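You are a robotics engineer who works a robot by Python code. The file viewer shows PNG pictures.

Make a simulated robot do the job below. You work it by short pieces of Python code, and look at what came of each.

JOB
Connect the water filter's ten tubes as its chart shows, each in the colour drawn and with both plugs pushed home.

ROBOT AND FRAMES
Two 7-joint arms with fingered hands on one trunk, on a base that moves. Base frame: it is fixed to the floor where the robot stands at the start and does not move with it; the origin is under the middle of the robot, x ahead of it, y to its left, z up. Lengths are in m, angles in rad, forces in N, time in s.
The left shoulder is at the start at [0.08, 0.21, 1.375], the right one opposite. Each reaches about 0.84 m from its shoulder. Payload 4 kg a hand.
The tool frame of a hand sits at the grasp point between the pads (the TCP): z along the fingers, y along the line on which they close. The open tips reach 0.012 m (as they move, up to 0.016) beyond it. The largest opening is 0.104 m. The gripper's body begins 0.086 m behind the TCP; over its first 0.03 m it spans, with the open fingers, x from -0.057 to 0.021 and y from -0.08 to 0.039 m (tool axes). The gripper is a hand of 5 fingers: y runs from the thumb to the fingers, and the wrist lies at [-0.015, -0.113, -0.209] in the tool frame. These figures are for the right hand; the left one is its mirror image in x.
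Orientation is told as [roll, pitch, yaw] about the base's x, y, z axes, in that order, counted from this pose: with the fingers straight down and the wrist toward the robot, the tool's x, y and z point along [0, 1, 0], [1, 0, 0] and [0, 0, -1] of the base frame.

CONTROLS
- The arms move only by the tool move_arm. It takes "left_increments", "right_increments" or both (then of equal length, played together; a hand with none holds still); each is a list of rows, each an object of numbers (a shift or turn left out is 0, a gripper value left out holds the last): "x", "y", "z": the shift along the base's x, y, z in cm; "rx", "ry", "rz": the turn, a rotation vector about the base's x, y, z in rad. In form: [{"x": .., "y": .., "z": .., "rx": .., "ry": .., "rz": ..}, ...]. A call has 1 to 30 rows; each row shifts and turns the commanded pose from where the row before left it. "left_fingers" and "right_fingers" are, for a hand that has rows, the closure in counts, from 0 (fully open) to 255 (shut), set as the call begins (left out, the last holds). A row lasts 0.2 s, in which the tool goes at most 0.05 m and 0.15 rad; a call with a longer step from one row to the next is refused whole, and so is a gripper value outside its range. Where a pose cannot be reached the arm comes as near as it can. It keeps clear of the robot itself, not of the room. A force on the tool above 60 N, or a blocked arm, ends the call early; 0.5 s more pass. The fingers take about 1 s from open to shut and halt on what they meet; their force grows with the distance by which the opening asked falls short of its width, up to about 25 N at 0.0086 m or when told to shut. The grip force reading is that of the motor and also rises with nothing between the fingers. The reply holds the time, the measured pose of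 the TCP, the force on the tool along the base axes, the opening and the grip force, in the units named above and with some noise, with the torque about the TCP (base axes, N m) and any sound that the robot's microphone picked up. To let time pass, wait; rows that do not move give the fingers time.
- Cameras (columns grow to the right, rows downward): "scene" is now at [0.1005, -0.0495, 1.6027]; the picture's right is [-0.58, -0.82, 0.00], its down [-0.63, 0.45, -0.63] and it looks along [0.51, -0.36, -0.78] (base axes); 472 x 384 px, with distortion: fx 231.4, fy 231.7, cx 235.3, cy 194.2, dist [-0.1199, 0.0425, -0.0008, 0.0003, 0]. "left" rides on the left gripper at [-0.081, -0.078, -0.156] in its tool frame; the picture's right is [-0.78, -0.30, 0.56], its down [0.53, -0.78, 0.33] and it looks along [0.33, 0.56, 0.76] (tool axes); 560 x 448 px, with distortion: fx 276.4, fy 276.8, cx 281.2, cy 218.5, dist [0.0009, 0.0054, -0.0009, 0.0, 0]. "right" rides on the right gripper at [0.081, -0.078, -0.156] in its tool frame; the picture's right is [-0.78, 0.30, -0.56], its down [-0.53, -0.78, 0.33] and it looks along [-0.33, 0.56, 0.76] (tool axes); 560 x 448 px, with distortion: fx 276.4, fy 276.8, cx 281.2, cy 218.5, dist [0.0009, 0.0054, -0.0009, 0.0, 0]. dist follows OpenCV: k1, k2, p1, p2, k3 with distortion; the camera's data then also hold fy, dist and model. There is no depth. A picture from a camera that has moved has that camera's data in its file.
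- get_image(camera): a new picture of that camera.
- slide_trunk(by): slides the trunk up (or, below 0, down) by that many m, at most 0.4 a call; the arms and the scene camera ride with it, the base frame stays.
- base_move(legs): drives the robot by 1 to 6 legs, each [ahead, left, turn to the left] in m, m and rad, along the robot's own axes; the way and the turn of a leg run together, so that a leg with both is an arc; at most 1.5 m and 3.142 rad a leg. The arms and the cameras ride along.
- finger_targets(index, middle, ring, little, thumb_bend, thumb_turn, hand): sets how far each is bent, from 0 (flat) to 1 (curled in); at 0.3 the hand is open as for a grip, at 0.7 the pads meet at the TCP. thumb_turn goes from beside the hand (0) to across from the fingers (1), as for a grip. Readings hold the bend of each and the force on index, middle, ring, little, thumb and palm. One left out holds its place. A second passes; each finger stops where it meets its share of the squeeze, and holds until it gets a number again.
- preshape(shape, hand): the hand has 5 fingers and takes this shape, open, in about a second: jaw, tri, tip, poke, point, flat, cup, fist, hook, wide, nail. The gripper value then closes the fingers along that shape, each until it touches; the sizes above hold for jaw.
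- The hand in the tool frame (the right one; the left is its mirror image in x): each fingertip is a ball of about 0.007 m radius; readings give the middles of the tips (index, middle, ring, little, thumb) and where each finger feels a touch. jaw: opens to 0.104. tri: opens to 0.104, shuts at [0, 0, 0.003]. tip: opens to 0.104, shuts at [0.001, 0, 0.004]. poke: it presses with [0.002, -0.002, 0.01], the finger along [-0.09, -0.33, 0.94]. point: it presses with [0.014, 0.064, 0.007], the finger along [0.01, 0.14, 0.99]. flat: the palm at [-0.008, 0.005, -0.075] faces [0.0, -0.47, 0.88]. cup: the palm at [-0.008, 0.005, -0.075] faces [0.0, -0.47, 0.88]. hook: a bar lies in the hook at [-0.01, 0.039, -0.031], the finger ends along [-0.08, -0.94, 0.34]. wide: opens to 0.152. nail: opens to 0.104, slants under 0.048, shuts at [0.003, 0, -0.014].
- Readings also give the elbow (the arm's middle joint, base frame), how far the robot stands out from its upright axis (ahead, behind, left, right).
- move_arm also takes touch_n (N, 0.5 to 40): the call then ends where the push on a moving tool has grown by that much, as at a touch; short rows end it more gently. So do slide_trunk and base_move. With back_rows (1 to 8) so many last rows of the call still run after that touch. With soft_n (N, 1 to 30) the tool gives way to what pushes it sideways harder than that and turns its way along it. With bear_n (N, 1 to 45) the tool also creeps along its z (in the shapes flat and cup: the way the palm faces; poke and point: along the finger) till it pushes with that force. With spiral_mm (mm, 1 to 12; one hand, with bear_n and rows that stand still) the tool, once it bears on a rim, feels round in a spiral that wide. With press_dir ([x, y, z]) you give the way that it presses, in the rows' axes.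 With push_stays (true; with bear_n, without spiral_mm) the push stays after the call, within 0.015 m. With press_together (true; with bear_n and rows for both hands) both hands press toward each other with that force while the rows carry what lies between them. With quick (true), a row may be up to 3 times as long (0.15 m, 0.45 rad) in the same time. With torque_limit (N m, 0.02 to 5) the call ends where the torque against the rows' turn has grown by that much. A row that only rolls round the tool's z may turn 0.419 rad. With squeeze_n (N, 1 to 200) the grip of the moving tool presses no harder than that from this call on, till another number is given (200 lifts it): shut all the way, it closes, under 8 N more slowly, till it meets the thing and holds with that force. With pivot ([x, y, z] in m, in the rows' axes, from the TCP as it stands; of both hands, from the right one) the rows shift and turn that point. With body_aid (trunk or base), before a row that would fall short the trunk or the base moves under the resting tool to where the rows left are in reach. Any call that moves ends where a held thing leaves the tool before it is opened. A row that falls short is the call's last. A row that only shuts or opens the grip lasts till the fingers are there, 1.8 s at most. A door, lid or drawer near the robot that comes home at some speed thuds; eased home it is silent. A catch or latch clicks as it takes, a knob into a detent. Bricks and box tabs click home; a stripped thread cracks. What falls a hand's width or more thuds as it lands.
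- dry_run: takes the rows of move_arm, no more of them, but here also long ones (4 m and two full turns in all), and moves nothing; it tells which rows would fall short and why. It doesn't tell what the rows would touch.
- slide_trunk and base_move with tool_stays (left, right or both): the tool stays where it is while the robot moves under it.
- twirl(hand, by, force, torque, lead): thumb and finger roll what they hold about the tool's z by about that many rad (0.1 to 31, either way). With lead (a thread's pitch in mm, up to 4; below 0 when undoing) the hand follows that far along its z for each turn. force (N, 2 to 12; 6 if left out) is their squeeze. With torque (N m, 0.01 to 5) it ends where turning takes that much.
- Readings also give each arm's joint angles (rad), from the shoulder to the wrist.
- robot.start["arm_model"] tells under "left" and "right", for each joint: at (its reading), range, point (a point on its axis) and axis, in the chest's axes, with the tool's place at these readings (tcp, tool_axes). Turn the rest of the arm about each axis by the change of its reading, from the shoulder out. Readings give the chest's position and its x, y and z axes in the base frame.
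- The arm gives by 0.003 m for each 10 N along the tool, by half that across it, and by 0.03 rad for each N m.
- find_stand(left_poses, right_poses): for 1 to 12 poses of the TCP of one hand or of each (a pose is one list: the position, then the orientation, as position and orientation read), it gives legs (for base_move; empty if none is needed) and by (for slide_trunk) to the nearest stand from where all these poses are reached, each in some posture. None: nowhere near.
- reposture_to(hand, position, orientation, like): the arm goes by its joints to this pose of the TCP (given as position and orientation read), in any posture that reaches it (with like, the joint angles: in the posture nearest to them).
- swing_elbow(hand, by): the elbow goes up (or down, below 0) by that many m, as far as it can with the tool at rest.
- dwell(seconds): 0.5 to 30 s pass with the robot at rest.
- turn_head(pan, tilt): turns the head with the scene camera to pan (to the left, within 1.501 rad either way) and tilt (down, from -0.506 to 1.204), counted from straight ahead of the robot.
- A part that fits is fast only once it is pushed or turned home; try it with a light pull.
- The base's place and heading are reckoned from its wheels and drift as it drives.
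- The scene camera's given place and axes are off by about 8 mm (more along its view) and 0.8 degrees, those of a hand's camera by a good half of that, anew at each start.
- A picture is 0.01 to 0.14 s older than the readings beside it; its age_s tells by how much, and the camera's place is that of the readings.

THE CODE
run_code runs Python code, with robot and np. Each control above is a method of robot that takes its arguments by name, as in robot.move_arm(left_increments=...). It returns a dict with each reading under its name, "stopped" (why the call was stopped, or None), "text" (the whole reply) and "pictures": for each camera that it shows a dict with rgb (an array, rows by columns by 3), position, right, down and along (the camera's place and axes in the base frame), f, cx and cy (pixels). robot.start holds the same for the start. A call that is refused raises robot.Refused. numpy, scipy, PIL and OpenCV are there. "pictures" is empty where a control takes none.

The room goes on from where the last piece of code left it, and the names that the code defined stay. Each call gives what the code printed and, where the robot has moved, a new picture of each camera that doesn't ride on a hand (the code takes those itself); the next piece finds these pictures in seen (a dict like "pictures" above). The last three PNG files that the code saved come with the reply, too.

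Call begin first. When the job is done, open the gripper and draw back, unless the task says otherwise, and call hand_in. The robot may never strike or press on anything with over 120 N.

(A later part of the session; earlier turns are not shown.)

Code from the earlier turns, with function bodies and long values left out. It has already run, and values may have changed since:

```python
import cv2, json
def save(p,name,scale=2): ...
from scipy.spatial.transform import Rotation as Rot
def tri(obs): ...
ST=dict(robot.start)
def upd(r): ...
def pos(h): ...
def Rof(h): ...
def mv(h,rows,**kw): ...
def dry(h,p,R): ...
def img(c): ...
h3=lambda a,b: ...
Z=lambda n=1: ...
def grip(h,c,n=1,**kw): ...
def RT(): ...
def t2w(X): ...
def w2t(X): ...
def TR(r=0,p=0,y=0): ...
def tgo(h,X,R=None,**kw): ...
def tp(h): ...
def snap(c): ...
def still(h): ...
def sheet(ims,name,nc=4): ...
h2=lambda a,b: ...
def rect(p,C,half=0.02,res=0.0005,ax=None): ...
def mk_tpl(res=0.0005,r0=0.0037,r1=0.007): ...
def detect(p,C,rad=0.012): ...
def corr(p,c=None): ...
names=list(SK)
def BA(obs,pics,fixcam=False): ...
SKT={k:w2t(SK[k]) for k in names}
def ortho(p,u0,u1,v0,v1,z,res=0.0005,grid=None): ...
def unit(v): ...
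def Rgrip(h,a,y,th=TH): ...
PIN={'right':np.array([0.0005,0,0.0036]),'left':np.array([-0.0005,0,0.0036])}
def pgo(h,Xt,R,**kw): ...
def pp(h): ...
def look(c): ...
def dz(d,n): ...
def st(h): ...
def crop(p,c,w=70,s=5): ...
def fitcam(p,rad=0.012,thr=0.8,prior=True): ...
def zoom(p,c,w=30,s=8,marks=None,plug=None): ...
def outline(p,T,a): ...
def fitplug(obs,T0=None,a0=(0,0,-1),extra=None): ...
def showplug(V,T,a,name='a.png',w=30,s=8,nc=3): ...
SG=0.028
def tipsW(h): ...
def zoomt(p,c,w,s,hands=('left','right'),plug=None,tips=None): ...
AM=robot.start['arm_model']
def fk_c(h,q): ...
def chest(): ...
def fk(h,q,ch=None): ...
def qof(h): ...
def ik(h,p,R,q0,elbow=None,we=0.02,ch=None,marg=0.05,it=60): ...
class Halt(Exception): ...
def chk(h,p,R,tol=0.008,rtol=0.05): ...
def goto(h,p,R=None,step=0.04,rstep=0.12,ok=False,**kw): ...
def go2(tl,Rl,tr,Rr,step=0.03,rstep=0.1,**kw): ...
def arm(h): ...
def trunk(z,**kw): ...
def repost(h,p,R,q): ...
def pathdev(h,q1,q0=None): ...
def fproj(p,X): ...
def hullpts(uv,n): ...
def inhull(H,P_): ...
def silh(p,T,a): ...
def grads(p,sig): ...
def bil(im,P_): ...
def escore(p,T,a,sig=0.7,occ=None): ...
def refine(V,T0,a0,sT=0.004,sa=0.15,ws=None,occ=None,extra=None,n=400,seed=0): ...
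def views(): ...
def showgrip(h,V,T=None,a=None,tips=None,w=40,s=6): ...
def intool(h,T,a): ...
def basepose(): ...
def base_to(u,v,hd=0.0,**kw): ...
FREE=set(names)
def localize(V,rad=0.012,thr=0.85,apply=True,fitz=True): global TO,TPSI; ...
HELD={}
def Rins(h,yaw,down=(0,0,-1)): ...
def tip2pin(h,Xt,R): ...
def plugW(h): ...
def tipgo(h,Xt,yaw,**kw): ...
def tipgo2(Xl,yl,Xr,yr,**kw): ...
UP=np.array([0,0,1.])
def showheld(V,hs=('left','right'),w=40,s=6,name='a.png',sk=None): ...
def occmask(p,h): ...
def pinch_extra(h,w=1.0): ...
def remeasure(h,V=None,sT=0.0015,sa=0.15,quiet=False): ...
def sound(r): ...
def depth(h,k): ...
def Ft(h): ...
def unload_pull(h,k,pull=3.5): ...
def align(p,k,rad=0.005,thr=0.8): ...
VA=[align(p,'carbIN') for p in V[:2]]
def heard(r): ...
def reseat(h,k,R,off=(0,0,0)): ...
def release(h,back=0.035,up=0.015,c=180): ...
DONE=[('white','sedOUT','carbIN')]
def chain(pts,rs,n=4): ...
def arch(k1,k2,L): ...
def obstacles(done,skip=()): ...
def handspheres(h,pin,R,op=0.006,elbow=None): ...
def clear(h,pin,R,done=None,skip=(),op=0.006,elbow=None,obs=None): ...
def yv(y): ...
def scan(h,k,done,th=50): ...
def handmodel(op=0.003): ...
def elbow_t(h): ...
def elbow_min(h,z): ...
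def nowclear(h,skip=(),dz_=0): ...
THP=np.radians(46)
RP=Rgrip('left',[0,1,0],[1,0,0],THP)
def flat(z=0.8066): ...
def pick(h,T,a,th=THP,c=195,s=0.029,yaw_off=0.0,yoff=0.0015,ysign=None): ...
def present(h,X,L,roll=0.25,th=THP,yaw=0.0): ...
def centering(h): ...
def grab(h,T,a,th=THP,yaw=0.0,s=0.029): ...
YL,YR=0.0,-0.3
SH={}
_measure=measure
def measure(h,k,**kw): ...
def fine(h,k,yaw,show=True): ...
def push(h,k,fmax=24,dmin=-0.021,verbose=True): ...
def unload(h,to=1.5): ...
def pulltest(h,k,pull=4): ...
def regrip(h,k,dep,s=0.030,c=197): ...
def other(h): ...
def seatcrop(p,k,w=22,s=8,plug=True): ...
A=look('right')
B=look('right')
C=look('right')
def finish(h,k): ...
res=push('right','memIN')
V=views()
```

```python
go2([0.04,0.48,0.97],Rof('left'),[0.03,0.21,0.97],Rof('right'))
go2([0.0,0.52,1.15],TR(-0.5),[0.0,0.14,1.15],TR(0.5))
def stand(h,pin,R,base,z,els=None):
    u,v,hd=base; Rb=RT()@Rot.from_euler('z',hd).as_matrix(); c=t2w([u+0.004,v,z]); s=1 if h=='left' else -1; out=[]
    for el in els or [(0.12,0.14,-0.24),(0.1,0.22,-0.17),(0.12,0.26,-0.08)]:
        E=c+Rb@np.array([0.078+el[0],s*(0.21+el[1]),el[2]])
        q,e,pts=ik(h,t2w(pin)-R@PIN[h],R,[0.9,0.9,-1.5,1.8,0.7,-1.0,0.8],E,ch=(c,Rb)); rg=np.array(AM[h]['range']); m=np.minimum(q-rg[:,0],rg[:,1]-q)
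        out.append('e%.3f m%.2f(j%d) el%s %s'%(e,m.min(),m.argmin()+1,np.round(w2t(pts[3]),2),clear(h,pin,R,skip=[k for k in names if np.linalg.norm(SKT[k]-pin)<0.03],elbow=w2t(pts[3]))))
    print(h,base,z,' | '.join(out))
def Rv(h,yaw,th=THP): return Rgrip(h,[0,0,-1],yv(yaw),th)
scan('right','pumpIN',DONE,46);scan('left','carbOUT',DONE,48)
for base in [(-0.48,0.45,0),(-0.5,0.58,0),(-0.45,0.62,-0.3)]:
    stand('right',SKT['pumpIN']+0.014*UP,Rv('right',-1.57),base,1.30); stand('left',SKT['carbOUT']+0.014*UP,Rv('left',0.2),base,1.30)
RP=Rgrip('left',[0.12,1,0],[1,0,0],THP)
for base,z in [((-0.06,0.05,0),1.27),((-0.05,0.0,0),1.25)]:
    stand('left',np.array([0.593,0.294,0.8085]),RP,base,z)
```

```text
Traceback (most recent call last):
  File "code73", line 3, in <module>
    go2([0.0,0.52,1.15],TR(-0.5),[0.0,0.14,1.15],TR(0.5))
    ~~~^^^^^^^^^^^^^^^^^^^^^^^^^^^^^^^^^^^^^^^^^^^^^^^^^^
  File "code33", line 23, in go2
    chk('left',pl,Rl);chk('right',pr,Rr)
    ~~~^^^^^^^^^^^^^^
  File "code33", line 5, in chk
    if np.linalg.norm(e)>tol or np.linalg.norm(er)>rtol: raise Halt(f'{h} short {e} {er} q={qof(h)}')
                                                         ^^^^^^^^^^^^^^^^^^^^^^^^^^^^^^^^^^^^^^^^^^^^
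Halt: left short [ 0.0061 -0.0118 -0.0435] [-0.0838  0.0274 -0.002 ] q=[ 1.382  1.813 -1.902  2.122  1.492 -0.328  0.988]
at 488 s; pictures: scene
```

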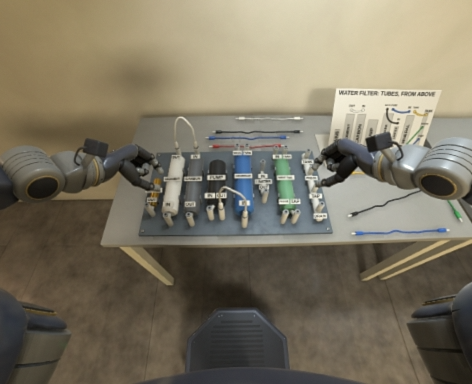

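```python
arm('left');arm('right')
def comfort(h,drop=0.14):
    z=ST['chest position'][2]-drop; d=z-elbow_t(h)[2]
    if abs(d)>0.04: upd(robot.swing_elbow(hand=h,by=float(d)))
comfort('left',0.1);comfort('right',0.1);arm('left');arm('right')
def stand(h,pin,R,base,z,els=None):
    u,v,hd=base; Rb=RT()@Rot.from_euler('z',hd).as_matrix(); c=t2w([u+0.004,v,z]); s=1 if h=='left' else -1; out=[]
    for el in els or [(0.12,0.14,-0.24),(0.1,0.22,-0.17),(0.12,0.26,-0.08)]:
        E=c+Rb@np.array([0.078+el[0],s*(0.21+el[1]),el[2]])
        q,e,pts=ik(h,t2w(pin)-R@PIN[h],R,[0.9,0.9,-1.5,1.8,0.7,-1.0,0.8],E,ch=(c,Rb)); rg=np.array(AM[h]['range']); m=np.minimum(q-rg[:,0],rg[:,1]-q)
        out.append('e%.3f m%.2f(j%d) el%s %s'%(e,m.min(),m.argmin()+1,np.round(w2t(pts[3]),2),clear(h,pin,R,skip=[k for k in names if np.linalg.norm(SKT[k]-pin)<0.03],elbow=w2t(pts[3]))))
    print(h,base,z,'\n    '+'\n    '.join(out))
def Rv(h,yaw,th=THP): return Rgrip(h,[0,0,-1],yv(yaw),th)
scan('right','pumpIN',DONE,46);scan('left','carbOUT',DONE,48)
for base in [(-0.48,0.45,0),(-0.52,0.58,0)]:
    stand('right',SKT['pumpIN']+0.014*UP,Rv('right',-1.57),base,1.30); stand('left',SKT['carbOUT']+0.014*UP,Rv('left',0.2),base,1.30)
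RP=Rgrip('left',[0.12,1,0],[1,0,0],THP)
for base,z in [((-0.06,0.05,0),1.27),((-0.05,0.0,0),1.25)]:
    stand('left',np.array([0.593,0.294,0.8085]),RP,base,z)
```

```text
left q [ 1.382  1.813 -1.902  2.122  1.492 -0.328  0.988] sh [-0.3403  0.5435  1.3191] el [-0.3049  0.8317  1.397 ] wr [-0.105   0.641   1.2781]
right q [ 1.463  1.74  -1.77   2.189  1.356 -0.497  1.094] sh [-0.3399  0.1235  1.3195] el [-0.3272 -0.1718  1.3742] wr [-0.1199  0.0316  1.2966]
left q [ 1.475  1.246 -1.573  2.122  1.307 -0.897  0.819] sh [-0.3399  0.5438  1.3181] el [-0.3329  0.8286  1.2222] wr [-0.1045  0.641   1.2774]
right q [ 1.496  1.232 -1.499  2.189  1.243 -0.991  0.894] sh [-0.3394  0.1238  1.3185] el [-0.3378 -0.1593  1.2176] wr [-0.1195  0.0317  1.2965]
right pumpIN -90:-2(index/plug pumpOUT) -75:-5(index/plug pumpOUT) -60:-8(index/arch pumpOUT) -45:-6(index/arch pumpOUT) -30:-7(curl/arch pumpOUT) -15:-10(palm/arch pumpOUT) 0:-33(wrist/arch pumpOUT) 15:-19(wrist/arch pumpOUT) 30:0(thumb/arch pumpOUT) 45:-6(thumb/arch pumpOUT) 60:-8(thumb/arch pumpOUT) 75:-5(thumb/plug pumpOUT) 90:0(thumb/plug pumpOUT)
left carbOUT -90:11 -75:12 -60:13 -45:19 -30:16 -15:13 0:4(curl/sedIN) 15:4(curl/sedIN) 30:5(curl/sedIN) 45:19 60:29 75:32 90:36
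right (-0.48, 0.45, 0) 1.3 
    e0.000 m0.06(j7) el[-0.22  0.25  1.06] (-0.002, 'index', 'plug pumpOUT')
    e0.007 m0.05(j7) el[-0.21  0.25  1.07] (-0.002, 'index', 'plug pumpOUT')
    e0.018 m0.05(j7) el[-0.2   0.25  1.07] (-0.002, 'index', 'plug pumpOUT')
left (-0.48, 0.45, 0) 1.3 
    e0.000 m0.74(j3) el[-0.31  0.83  1.07] (0.005, 'curl', 'sedIN')
    e0.000 m0.60(j3) el[-0.27  0.86  1.11] (0.005, 'curl', 'sedIN')
    e0.000 m0.44(j3) el[-0.22  0.86  1.16] (0.005, 'curl', 'sedIN')
right (-0.52, 0.58, 0) 1.3 
    e0.000 m0.20(j7) el[-0.28  0.29  1.06] (-0.002, 'index', 'plug pumpOUT')
    e0.000 m0.07(j7) el[-0.25  0.27  1.09] (-0.002, 'index', 'plug pumpOUT')
    e0.006 m0.05(j7) el[-0.24  0.27  1.1 ] (-0.002, 'index', 'plug pumpOUT')
left (-0.52, 0.58, 0) 1.3 
    e0.000 m1.18(j3) el[-0.28  0.87  1.06] (0.005, 'curl', 'sedIN')
    e0.000 m0.99(j3) el[-0.25  0.88  1.09] (0.005, 'curl', 'sedIN')
    e0.000 m0.67(j7) el[-0.21  0.88  1.13] (0.005, 'curl', 'sedIN')
left (-0.06, 0.05, 0) 1.27 
    e0.000 m0.74(j4) el[0.21 0.32 1.05] (0.032, 'curl', 'table')
    e0.000 m0.74(j4) el[0.24 0.34 1.07] (0.032, 'curl', 'table')
    e0.000 m0.74(j4) el[0.26 0.35 1.11] (0.032, 'curl', 'table')
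left (-0.05, 0.0, 0) 1.25 
    e0.000 m0.91(j4) el[0.2  0.31 1.02] (0.032, 'curl', 'table')
    e0.000 m0.91(j4) el[0.23 0.34 1.06] (0.032, 'curl', 'table')
    e0.000 m0.76(j3) el[0.26 0.35 1.1 ] (0.032, 'curl', 'table')
at 491 s; pictures: scene
```

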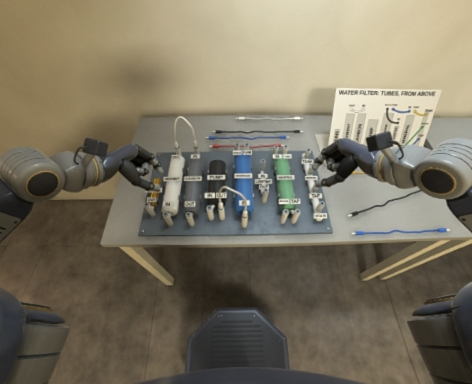

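```python
ob=obstacles(DONE,['pumpIN'])
for th in(40,50):
    print(th,[(y,clear('right',SKT['pumpIN']+0.016*UP,Rv('right',np.radians(y),np.radians(th)),obs=ob,op=0.0)[0]) for y in range(-125,-70,10)])
for base in [(-0.45,0.70,-0.5),(-0.40,0.76,-0.7)]:
    stand('right',SKT['pumpIN']+0.014*UP,Rv('right',-1.75),base,1.30); stand('left',SKT['carbOUT']+0.014*UP,Rv('left',0.0),base,1.30)
trunk(1.42)
go2([-0.02,0.52,1.22],TR(-0.3),[-0.05,0.12,1.24],TR(0.5))
base_to(-0.06,0.04);arm('left');arm('right');print(pp('left'),pp('right'))
```

```text
40 [(-125, 0.014), (-115, 0.011), (-105, 0.007), (-95, 0.004), (-85, 0.001), (-75, -0.001)]
50 [(-125, 0.014), (-115, 0.012), (-105, 0.009), (-95, 0.005), (-85, 0.002), (-75, -0.0)]
right (-0.45, 0.7, -0.5) 1.3 
    e0.000 m0.28(j7) el[-0.32  0.39  1.06] (0.003, 'index', 'plug pumpOUT')
    e0.000 m0.19(j7) el[-0.31  0.37  1.08] (0.003, 'index', 'plug pumpOUT')
    e0.000 m0.05(j7) el[-0.28  0.35  1.11] (0.003, 'index', 'plug pumpOUT')
left (-0.45, 0.7, -0.5) 1.3 
    e0.000 m0.69(j3) el[-0.11  0.94  1.07] (0.006, 'curl', 'sedIN')
    e0.000 m0.59(j3) el[-0.07  0.94  1.1 ] (0.006, 'curl', 'sedIN')
    e0.000 m0.32(j7) el[-0.03  0.92  1.15] (0.006, 'curl', 'sedIN')
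right (-0.4, 0.76, -0.7) 1.3 
    e0.000 m0.38(j7) el[-0.35  0.43  1.06] (0.003, 'index', 'plug pumpOUT')
    e0.000 m0.29(j7) el[-0.34  0.41  1.07] (0.003, 'index', 'plug pumpOUT')
    e0.000 m0.13(j7) el[-0.31  0.38  1.11] (0.003, 'index', 'plug pumpOUT')
left (-0.4, 0.76, -0.7) 1.3 
    e0.000 m0.56(j3) el[-0.02  0.94  1.07] (0.006, 'curl', 'sedIN')
    e0.000 m0.42(j7) el[0.02 0.92 1.1 ] (0.006, 'curl', 'sedIN')
    e0.000 m0.19(j7) el[0.06 0.89 1.14] (0.006, 'curl', 'sedIN')
base [-0.056  0.042  0.003]
left q [ 1.405  1.421 -1.497  2.29   1.152 -1.107  1.031] sh [0.0213 0.2504 1.4173] el [0.0494 0.5461 1.3709] wr [0.2251 0.3067 1.4182]
right q [ 1.717  1.272 -1.419  2.295  1.463 -1.087  0.707] sh [ 0.0229 -0.1696  1.4175] el [-0.0372 -0.4497  1.3263] wr [ 0.1974 -0.2864  1.4197]
[0.3409 0.2293 1.2214] [ 0.313  -0.1718  1.2403]
at 497 s; pictures: scene
```

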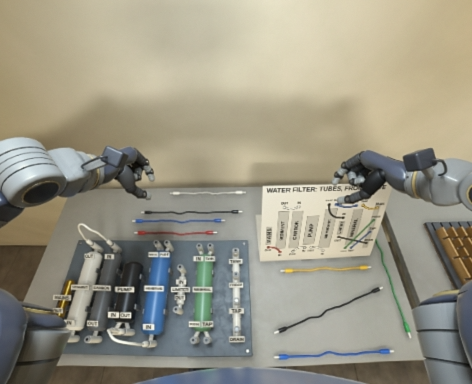

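```python
def hover(h,Gp,adir,th=THP,up=0.07,yaw_off=0.0,via=None,z=0.8066):
    at=Rot.from_euler('z',yaw_off).apply(unit(adir)); R=Rgrip(h,at,np.cross(UP,at)*(1 if h=='right' else -1),th)
    Gp=np.array([Gp[0],Gp[1],0.8085]); print('clear',clear(h,Gp,R))
    if via is not None: pgo(h,*via)
    pgo(h,Gp+[0,0,up],R);still(h);arm(h);print('now',nowclear(h,dz_=-up))
    V=views(); a=RT()@unit(adir); T=t2w([Gp[0],Gp[1],z])+a*0.029
    T,a=refine([V[0 if h=='left' else 1]],T,a,sT=0.004,sa=0.08,extra=flat(z));showplug(V,T,a)
    return V,T,a
trunk(1.28);localize(views())
V,T,a=hover('left',[0.588,0.294],[0,1,0],yaw_off=-0.12,via=([0.47,0.28,1.02],TR(0.4,0,-0.1)))
```

```text
loc n 11 d [ 0.002  -0.0034 -0.0017 -0.0001] med 0.41 max 0.84 TOz -0.0009
clear (0.032, 'curl', 'table')
left q [ 0.321  1.262 -2.037  1.     0.445 -1.121  0.942] sh [0.0187 0.2535 1.2838] el [0.2864 0.3625 1.201 ] wr [0.4585 0.1724 1.044 ]
now (0.032, 'curl', 'table')
refine [0.5935 0.3248 0.8067] [0.0126 0.9999 0.0008] [np.float64(0.53)]
at 504 s; pictures: scene, a.png
```

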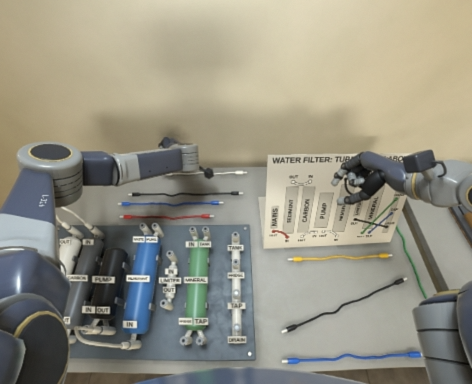

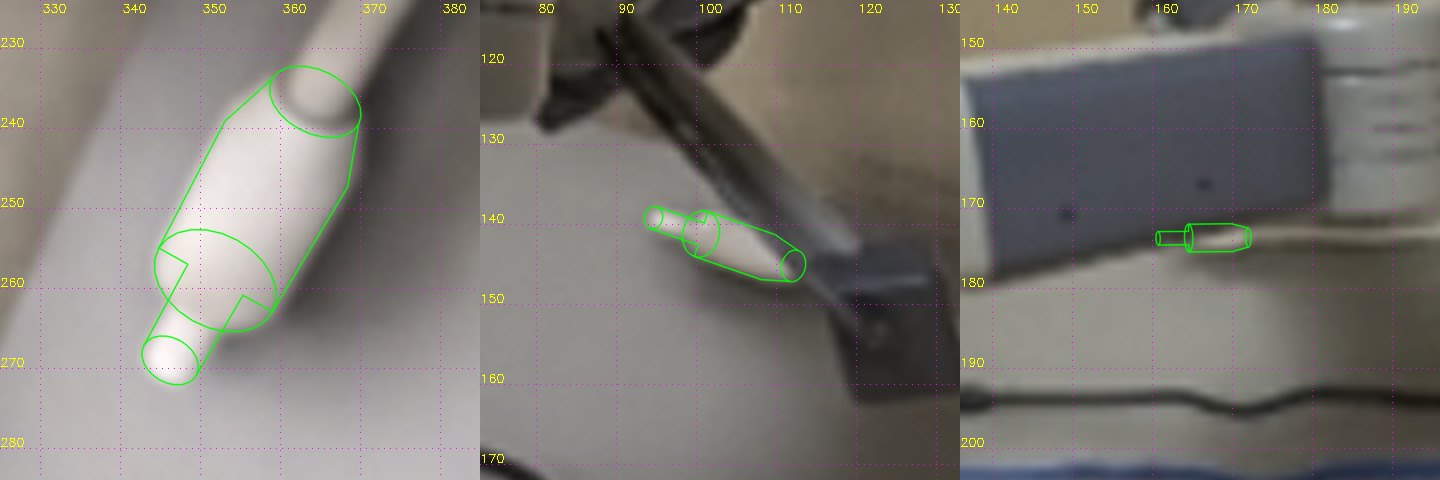

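```python
pick('left',T,a,yaw_off=-0.12,s=0.031,yoff=0.0)
pgo('left',[0.575,0.26,0.92],Rof('left'),step=0.02)
pgo('left',[0.50,0.19,1.05],TR(0.45),step=0.025)
trunk(1.46)
base_to(-0.24,0.32)
def present(h,X,L,roll=0.25,th=THP,yaw=0.0,off=0.11):
    o=other(h); s=1 if h=='left' else -1
    G=np.array(X)+[0,-s*off,-(L-0.04)]
    Ro=Rgrip(o,[0,0,-1],yv(yaw),th); b=unit((Ro[:,2]@RT())*[1,1,0])
    grip(o,165,1,squeeze_n=4)
    pgo(h,X,TR(s*roll),step=0.03)
    pgo(o,G-b*0.075+[0,0,0.015],Ro)
    upd(robot.dwell(seconds=1.5)); V=views()
    T,a=refine(V,t2w(G-[0,0,SG]),np.array([0,0,-1.]),sT=0.009,sa=0.15,n=1500)
    showplug(V,T,a,w=40,s=6);arm('left');arm('right');st(h)
    return V,T,a
pgo('right',[0.20,0.10,1.18],TR(0.8,0,-0.3))
V,T,a=present('left',[0.20,0.42,1.25],0.245,yaw=-0.4)
```

```text
STOPPED stopped in row 15 (left hand): the force on the tool changed by as much as was asked; the commanded pose now lies on the row's line, as far along as the tool got
left pp [0.5937 0.293  0.8092] F [0.1, 0.1, -0.4] gap 0.0269 gf 0.1 ff [0.1, 0.0, 0.0, 0.0, 0.0, 0.0] tips [-0.0005, 0.0188, 0.0029] [0.0001, -0.0203, 0.0035] [('left_touch', [[-0.0013, 0.0051, 0.0039], None, None, None, [-0.0004, -0.0081, 0.0026]])]
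left pp [0.5922 0.2921 0.8105] F [0.2, 0.8, 2.2] gap 0.0043 gf 6.7 ff [7.5, 0.0, 0.0, 0.1, 5.6, 0.0] tips [-0.0013, 0.0096, 0.005] [0.0006, -0.0128, 0.0031] [('left_touch', [[-0.0022, 0.0079, 0.0078], None, None, None, [0.0004, -0.0077, 0.004]])]
left pp [0.5912 0.2925 0.8192] F [-1.2, 0.7, 0.0] gap 0.005 gf 10.5 ff [12.0, 0.0, 0.0, 0.1, 12.0, 0.0] tips [-0.0009, 0.0085, 0.0058] [0.0005, -0.0119, 0.0028] [('left_touch', [[-0.0013, 0.0055, 0.0045], None, None, None, [-0.0008, -0.0075, 0.0036]])]
base [-0.242  0.323 -0.   ]
refine [0.2113 0.3145 1.0152] [ 0.0256 -0.0301 -0.9992] [np.float64(0.55), np.float64(0.57), np.float64(0.34)]
left q [ 0.468  1.492 -1.541  2.004  0.833 -1.791  1.346] sh [-0.1658  0.5334  1.4639] el [0.0916 0.687  1.4395] wr [0.084  0.387  1.4589]
right q [ 1.881  0.583 -2.519  1.901 -0.211 -0.518  1.705] sh [-0.1643  0.1135  1.4642] el [-0.2295 -0.0534  1.2229] wr [0.0008 0.138  1.1957]
left pp [0.2012 0.4222 1.2498] F [-0.3, 0.0, -0.8] gap 0.0027 gf 10.5 ff [11.9, 0.0, 0.0, 0.0, 11.8, 0.0] tips [-0.0018, 0.0097, 0.0044] [0.0004, -0.0124, 0.0021] [('left_touch', [[-0.0008, 0.0061, 0.0052], None, None, None, [0.0005, -0.0077, 0.0046]])]
at 532 s; pictures: scene, a.png
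```

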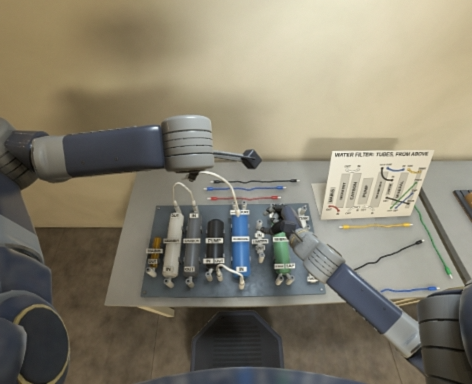

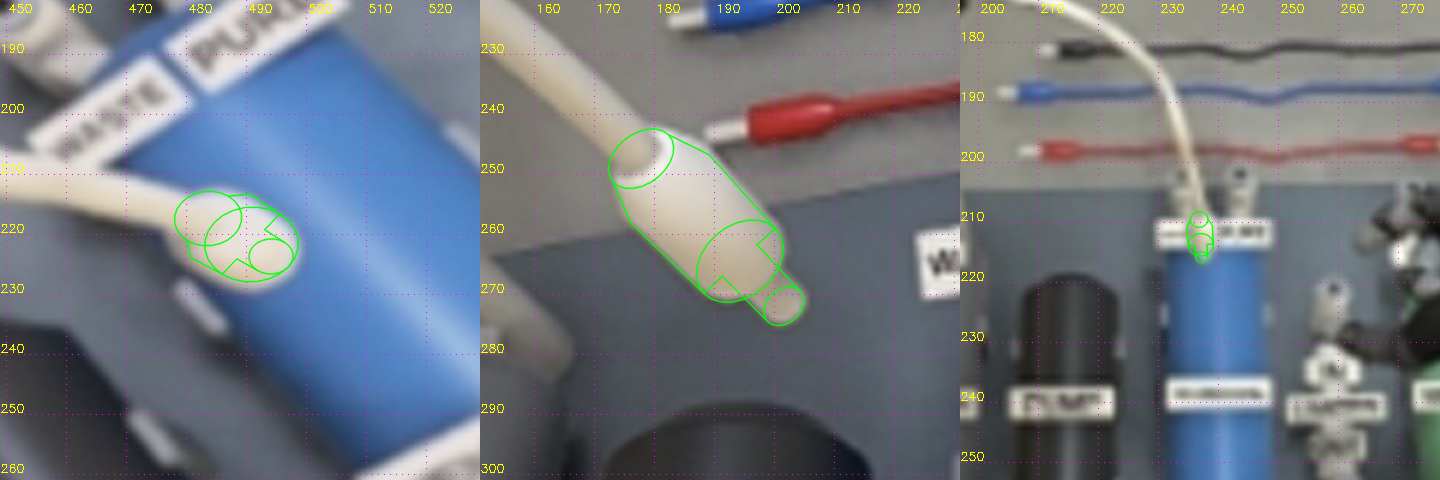

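```python
R=Rgrip('right',a@RT(),yv(-0.3),THP);t=dry('right',T-a*0.031,R);print(t[:200])
if t.startswith('every'): V5=grab('right',T,a,yaw=-0.3,s=0.031);arm('right')
```

```text
every row is in reach
right fingertips at the last pose, as now bent (base frame): [[0.742, -0.117, 1.045], [0.694, -0.137, 1.073], [0.682, -0.15, 1.068], [0.675, -0.161, 1.064], [0.698, -0.091, 1.043
refine [0.2101 0.3148 1.0148] [-0.0007 -0.0402 -0.9992] [np.float64(0.55), np.float64(0.47), np.float64(0.26)]
adj [-0.0009  0.0007 -0.0008]
right pp [0.2124 0.3147 1.0461] F [-0.2, -0.3, 0.1] gap 0.0091 gf 3.8 ff [3.7, 0.0, 0.1, 0.0, 3.7, 0.1] tips [0.001, 0.0107, 0.0034] [-0.0003, -0.0126, 0.0032] [('right_touch', [[0.0011, 0.0065, 0.0046], None, None, None, [0.0, -0.0071, 0.0013]])]
centering [ 0.0004  0.     -0.0007]
right q [ 1.414  0.405 -2.183  1.709 -0.225 -0.579  1.67 ] sh [-0.164   0.1138  1.4639] el [-0.1597 -0.0161  1.1928] wr [0.0494 0.1996 1.182 ]
at 538 s; pictures: scene, a.png
```

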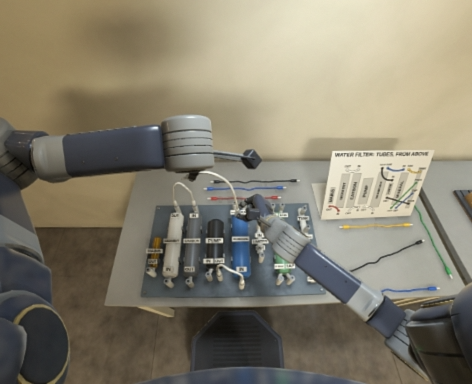

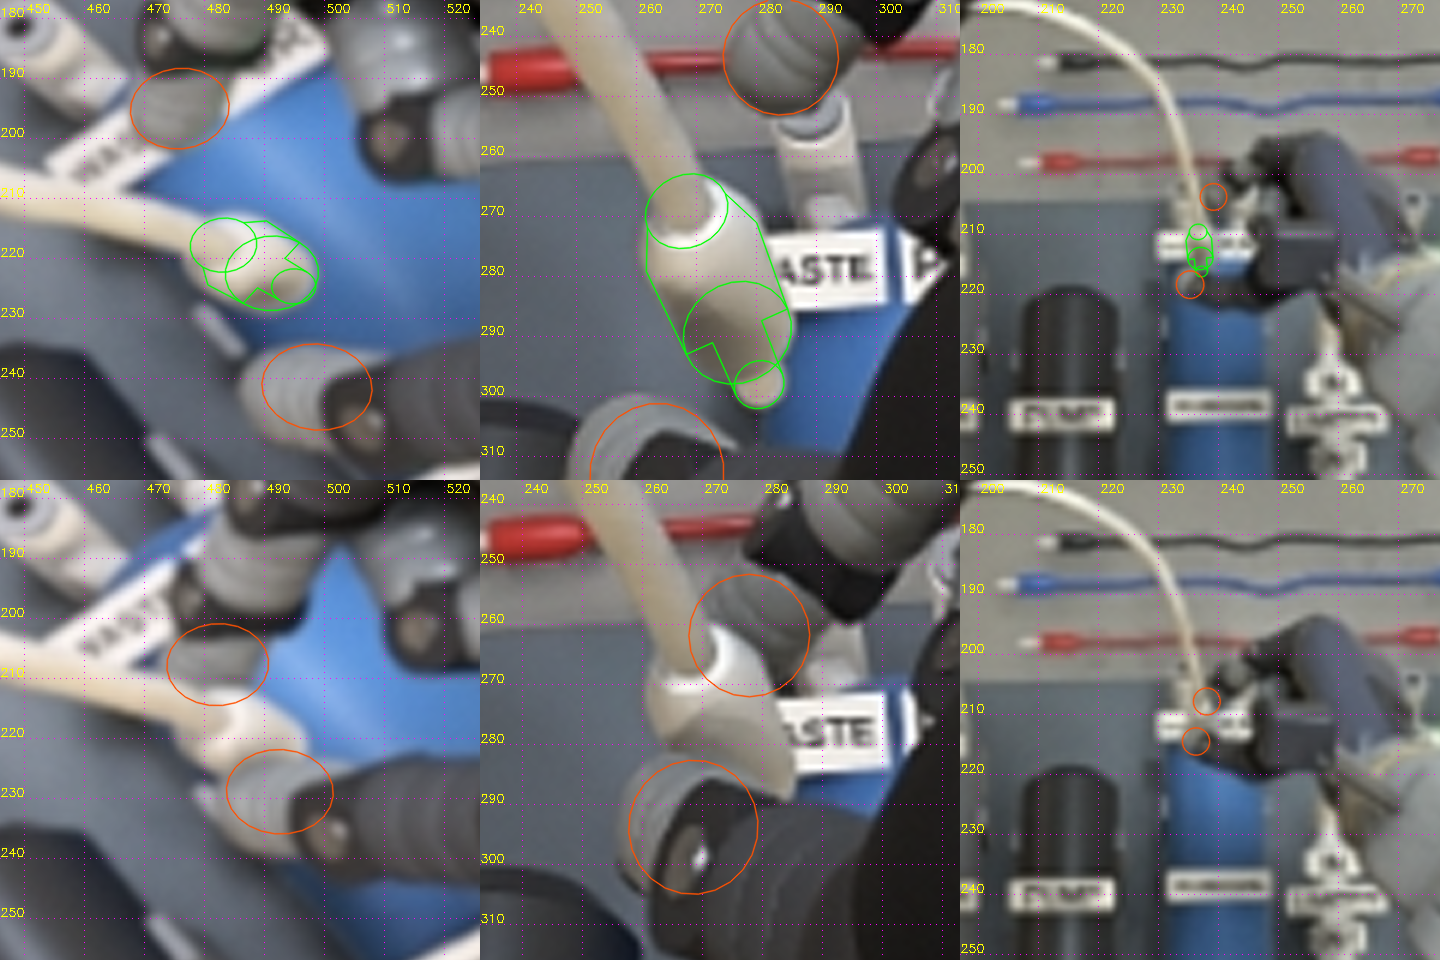

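```python
grip('right',255,1,squeeze_n=26);st('right')
tipgo2([0.26,0.39,1.10],0.3,[0.25,0.265,1.10],-0.35)
base_to(-0.47,0.70,-0.55)
print(pp('left'),pp('right'));arm('left');arm('right')
YL,YR=0.0,-0.9
tipgo2([0.03,0.49,1.10],YL,[-0.055,0.405,1.10],YR)
trunk(1.32)
localize(views())
print(clear('left',SKT['carbOUT']+0.014*UP,Rins('left',YL),skip=['carbOUT']))
tipgo2(SKT['carbOUT']+0.02*UP,YL,[-0.055,0.405,0.915],YR,step=0.02);arm('left');arm('right')
V=measure('left','carbOUT',sa=0.25);st('left')
```

```text
right pp [0.2124 0.3147 1.0461] F [0.5, -0.7, 0.1] gap 0.0073 gf 25.3 ff [23.4, 0.0, 0.0, 0.0, 23.5, 0.1] tips [0.0017, 0.0099, 0.0038] [-0.0006, -0.0107, 0.0017] [('right_touch', [[0.001, 0.0057, 0.0039], None, None, None, [-0.0004, -0.0058, 0.0022]])]
base [-0.367  0.748 -0.554]
[0.101  0.5417 1.1312] [0.026  0.4407 1.1301]
left q [ 1.164  0.777 -1.859  1.838  0.281 -0.66   1.6  ] sh [-0.1879  0.8881  1.4637] el [-0.0239  1.027   1.2535] wr [0.0297 0.7314 1.2675]
right q [ 1.253  0.611 -1.887  1.878  0.134 -0.717  1.571] sh [-0.4073  0.53    1.4645] el [-0.4666  0.3616  1.2226] wr [-0.1768  0.4313  1.2623]
Traceback (most recent call last):
  File "code79", line 7, in <module>
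    tipgo2([0.03,0.49,1.10],YL,[-0.055,0.405,1.10],YR)
    ~~~~~~^^^^^^^^^^^^^^^^^^^^^^^^^^^^^^^^^^^^^^^^^^^^
  File "code45", line 11, in tipgo2
    Rl,Rr=Rins('left',yl),Rins('right',yr); return go2(tip2pin('left',Xl,Rl),Rl,tip2pin('right',Xr,Rr),Rr,**kw)
                                                   ~~~^^^^^^^^^^^^^^^^^^^^^^^^^^^^^^^^^^^^^^^^^^^^^^^^^^^^^^^^^
  File "code33", line 22, in go2
    if r['stopped']: raise Halt(r['stopped'])
                     ^^^^^^^^^^^^^^^^^^^^^^^^
Halt: stopped in row 3 (left hand): the held thing left the tool; the commanded pose is now the measured one
at 546 s; pictures: scene
```

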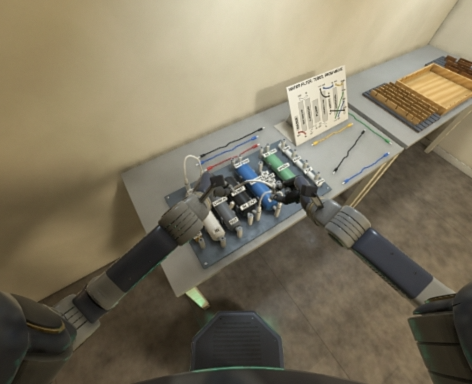

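```python
st('left');st('right')
def base_to(u,v,hd=0.0,**kw):
    u0,v0,h0=basepose(); legs=[]
    d=Rot.from_euler('z',-h0).apply([u-u0,v-v0,0])
    if abs(hd-h0)<0.05: legs=[[float(d[0]),float(d[1]),float(hd-h0)]]
    else: legs=[[float(d[0]),float(d[1]),0.0],[0.0,0.0,float(hd-h0)]]
    r=upd(robot.base_move(legs=legs,**kw))
    if r['stopped']: raise Halt(r['stopped'])
    print('base',np.round(basepose(),3)); return r
V=views();sheet([V[0]['rgb'],V[1]['rgb']],'a.png',2);save(V[2],'scene.png',2.5)
```

```text
left pp [0.0559 0.5059 1.1298] F [0.2, -0.8, -1.1] gap 0.0 gf 14.1 ff [0.0, 0.0, 0.0, 0.0, 0.1, 0.0] tips [-0.0014, 0.0047, 0.0046] [-0.0011, -0.0072, 0.0031] [('left_touch', [[-0.0035, 0.0044, 0.0044], None, None, None, [-0.0015, -0.0065, 0.0042]])]
right pp [-0.0255  0.4143  1.1303] F [0.3, -0.3, -0.2] gap 0.0057 gf 24.7 ff [23.2, 0.1, 0.0, 0.0, 23.1, 0.1] tips [0.0009, 0.0102, 0.004] [0.0019, -0.0118, 0.002] [('right_touch', [[0.0007, 0.0073, 0.0049], None, None, None, [0.0013, -0.0059, 0.0029]])]
at 549 s; pictures: a.png, scene.png
```

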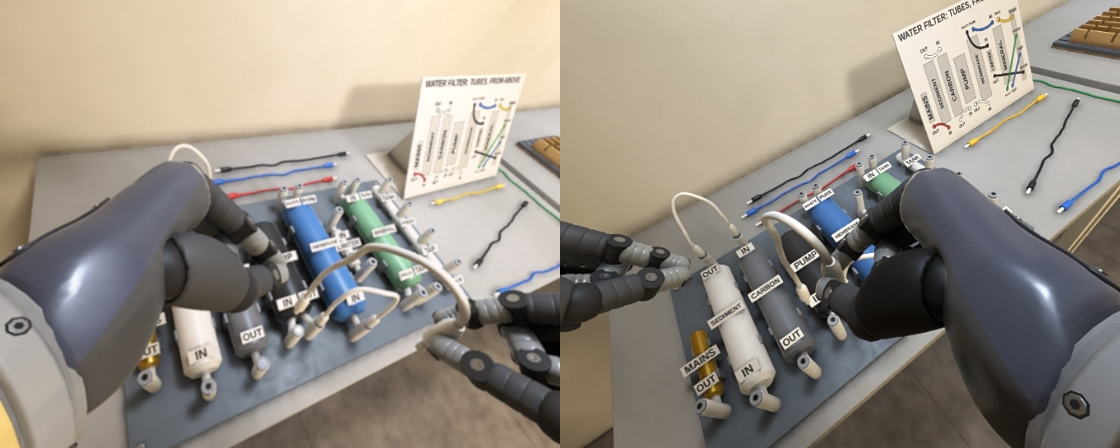

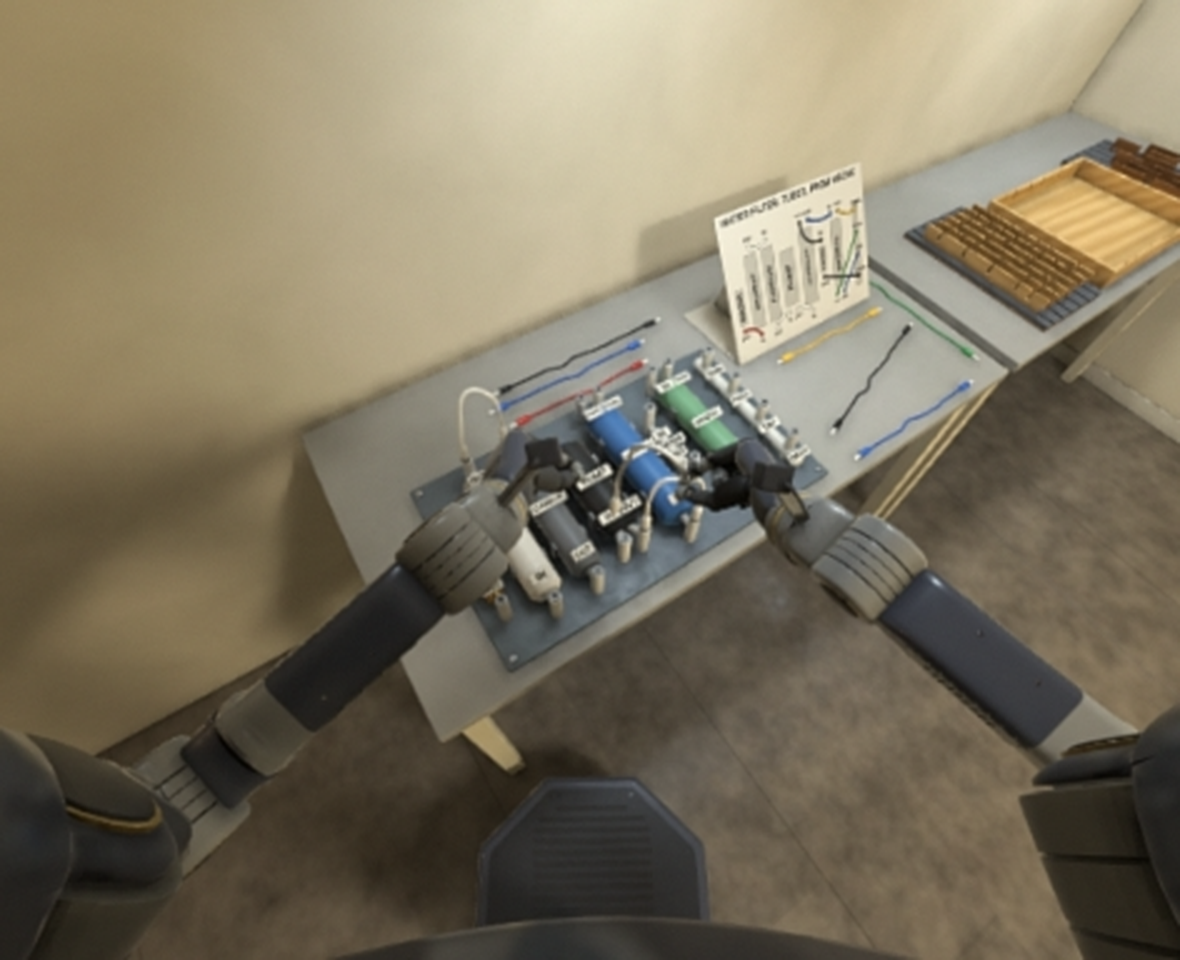

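```python
def present(h,X,L,roll=0.25,th=THP,yaw=0.0,off=0.11,psi=0.0,dropadj=0.04):
    o=other(h); s=1 if h=='left' else -1
    G=np.array(X)+Rot.from_euler('z',psi).apply([0,-s*off,-(L-dropadj)])
    Ro=Rgrip(o,[0,0,-1],yv(yaw),th); b=unit((Ro[:,2]@RT())*[1,1,0])
    grip(o,165,1,squeeze_n=4)
    pgo(h,X,TR(s*roll,0,psi),step=0.03)
    pgo(o,G-b*0.075+[0,0,0.015],Ro)
    upd(robot.dwell(seconds=2.0)); V=views()
    T,a=refine(V,t2w(G-[0,0,SG]),np.array([0,0,-1.]),sT=0.009,sa=0.15,n=1500)
    showplug(V,T,a,w=40,s=6);arm('left');arm('right');st(h)
    return V,T,a
grip('left',165,1,squeeze_n=4)
pgo('left',pp('left')+[0.08,0.14,0.02],Rv('left',-0.3))
pgo('right',pp('right')+[0.03,0.02,0.11],TR(0.1,0,-0.45),step=0.025)
base_to(-0.47,0.72,-0.55)
V,T,a=present('right',[0.04,0.46,1.25],0.245,roll=0.15,yaw=-0.45,psi=-0.45,off=0.115)
```

```text
base [-0.47   0.72  -0.541]
refine [0.0886 0.5448 1.0194] [-0.0355 -0.0874 -0.9955] [np.float64(0.43), np.float64(0.4), np.float64(0.41)]
left q [ 0.956  1.391 -2.421  1.229  0.775  0.389  1.71 ] sh [-0.2893  0.8593  1.4635] el [-0.0217  0.9905  1.4239] wr [0.0923 0.8319 1.1952]
right q [ 0.047  1.522 -1.508  1.311  0.857 -1.477  1.133] sh [-0.5067  0.5     1.4645] el [-0.2692  0.3165  1.4482] wr [-0.0564  0.5284  1.4631]
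right pp [0.0392 0.4632 1.2505] F [-0.3, 0.3, -0.5] gap 0.0063 gf 24.9 ff [22.8, 0.0, 0.0, 0.0, 22.8, 0.0] tips [0.0012, 0.0088, 0.0044] [0.0041, -0.0111, 0.0031] [('right_touch', [[0.0019, 0.0056, 0.0037], None, None, None, [0.0032, -0.0061, 0.0035]])]
at 567 s; pictures: scene, a.png
```

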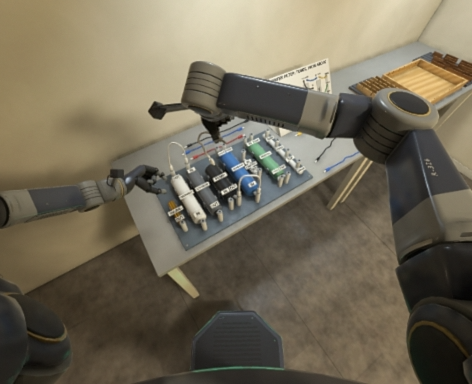

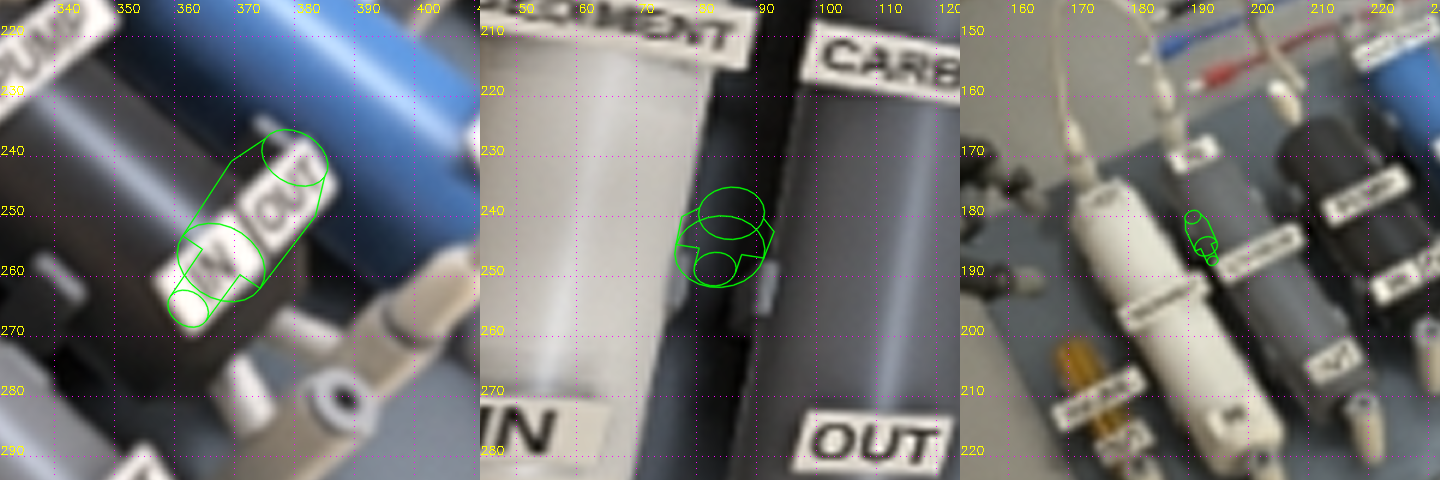

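```python
def full(V,name='a.png',s=1.5):
    ims=[]
    for p in V[:2]:
        im=cv2.resize(p['rgb'],None,fx=s,fy=s,interpolation=cv2.INTER_CUBIC)
        for x in range(0,560,50): im[::8,int(x*s)]=(255,0,255); cv2.putText(im,str(x),(int(x*s)+2,12),0,0.4,(255,255,0),1)
        for y in range(0,448,50): im[int(y*s),::8]=(255,0,255); cv2.putText(im,str(y),(0,int(y*s)-2),0,0.4,(255,255,0),1)
        ims.append(im)
    sheet(ims,name,2)
full(V)
```

```text
at 567 s; pictures: a.png
```

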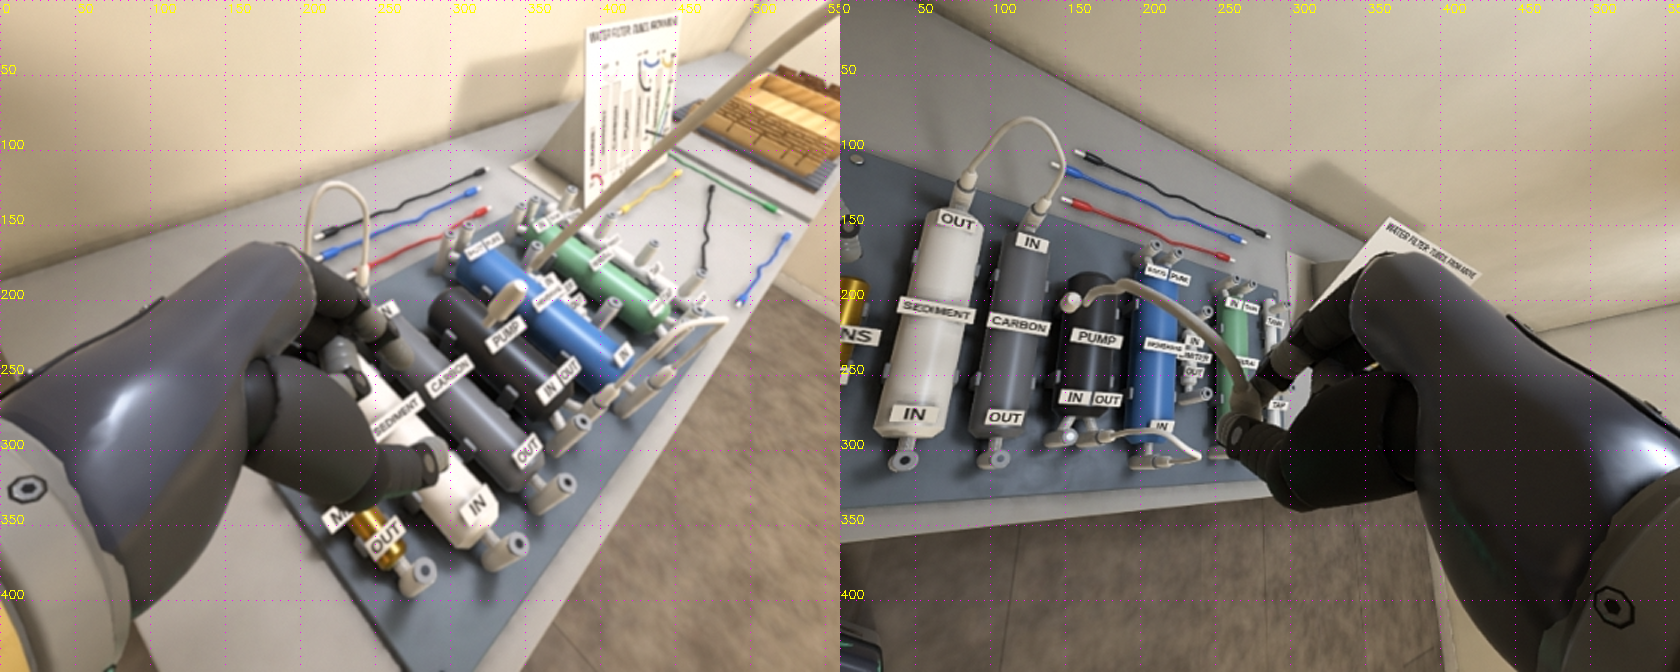

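```python
def seed(V,pts,a0=(0,0,-1.),sT=0.003,sa=0.15):
    X,e=tri([(V[i],u) for i,u in pts.items()]); print(w2t(X),np.round(e,4)); a0=np.array(a0)
    T,a=refine(V,X+a0*0.027,a0,sT=sT,sa=sa,n=500); showplug(V,T,a); return T,a
T,a=seed(V,{0:(337,201),1:(154,200),2:(206,161)})
print(nowclear('left'),clear('left',w2t(T-a*0.03),Rv('left',-0.3)))
```

```text
[0.1758 0.4614 0.9942] [0.0121 0.0079 0.0184]
refine [0.1728 0.4661 0.9654] [ 0.0146 -0.0932 -0.9955] [np.float64(0.26), np.float64(0.65), np.float64(0.21)]
(0.17, 'thumb', 'mainsOUT') (0.095, 'curl', 'arch sedOUT')
at 567 s; pictures: a.png
```

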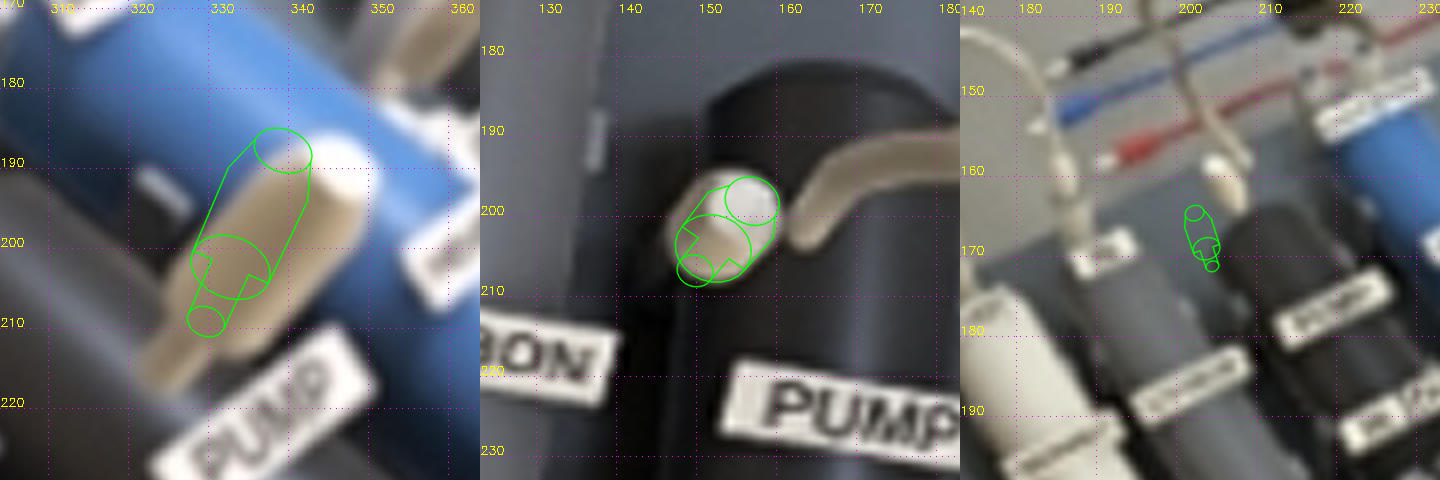

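```python
ims=[]
for i in range(6):
    upd(robot.dwell(seconds=0.7)); ims.append(look('left')['rgb'][100:330,270:500])
V=views();sheet(ims,'b.png',6);full(V);st('right')
```

```text
right pp [0.0392 0.4632 1.2504] F [1.1, -0.7, 0.3] gap 0.0061 gf 24.6 ff [23.0, 0.1, 0.1, 0.0, 22.8, 0.0] tips [0.0012, 0.0088, 0.0044] [0.0003, -0.0112, 0.0025] [('right_touch', [[0.0008, 0.006, 0.004], None, None, None, [-0.0002, -0.0069, 0.0035]])]
at 574 s; pictures: scene, b.png, a.png
```

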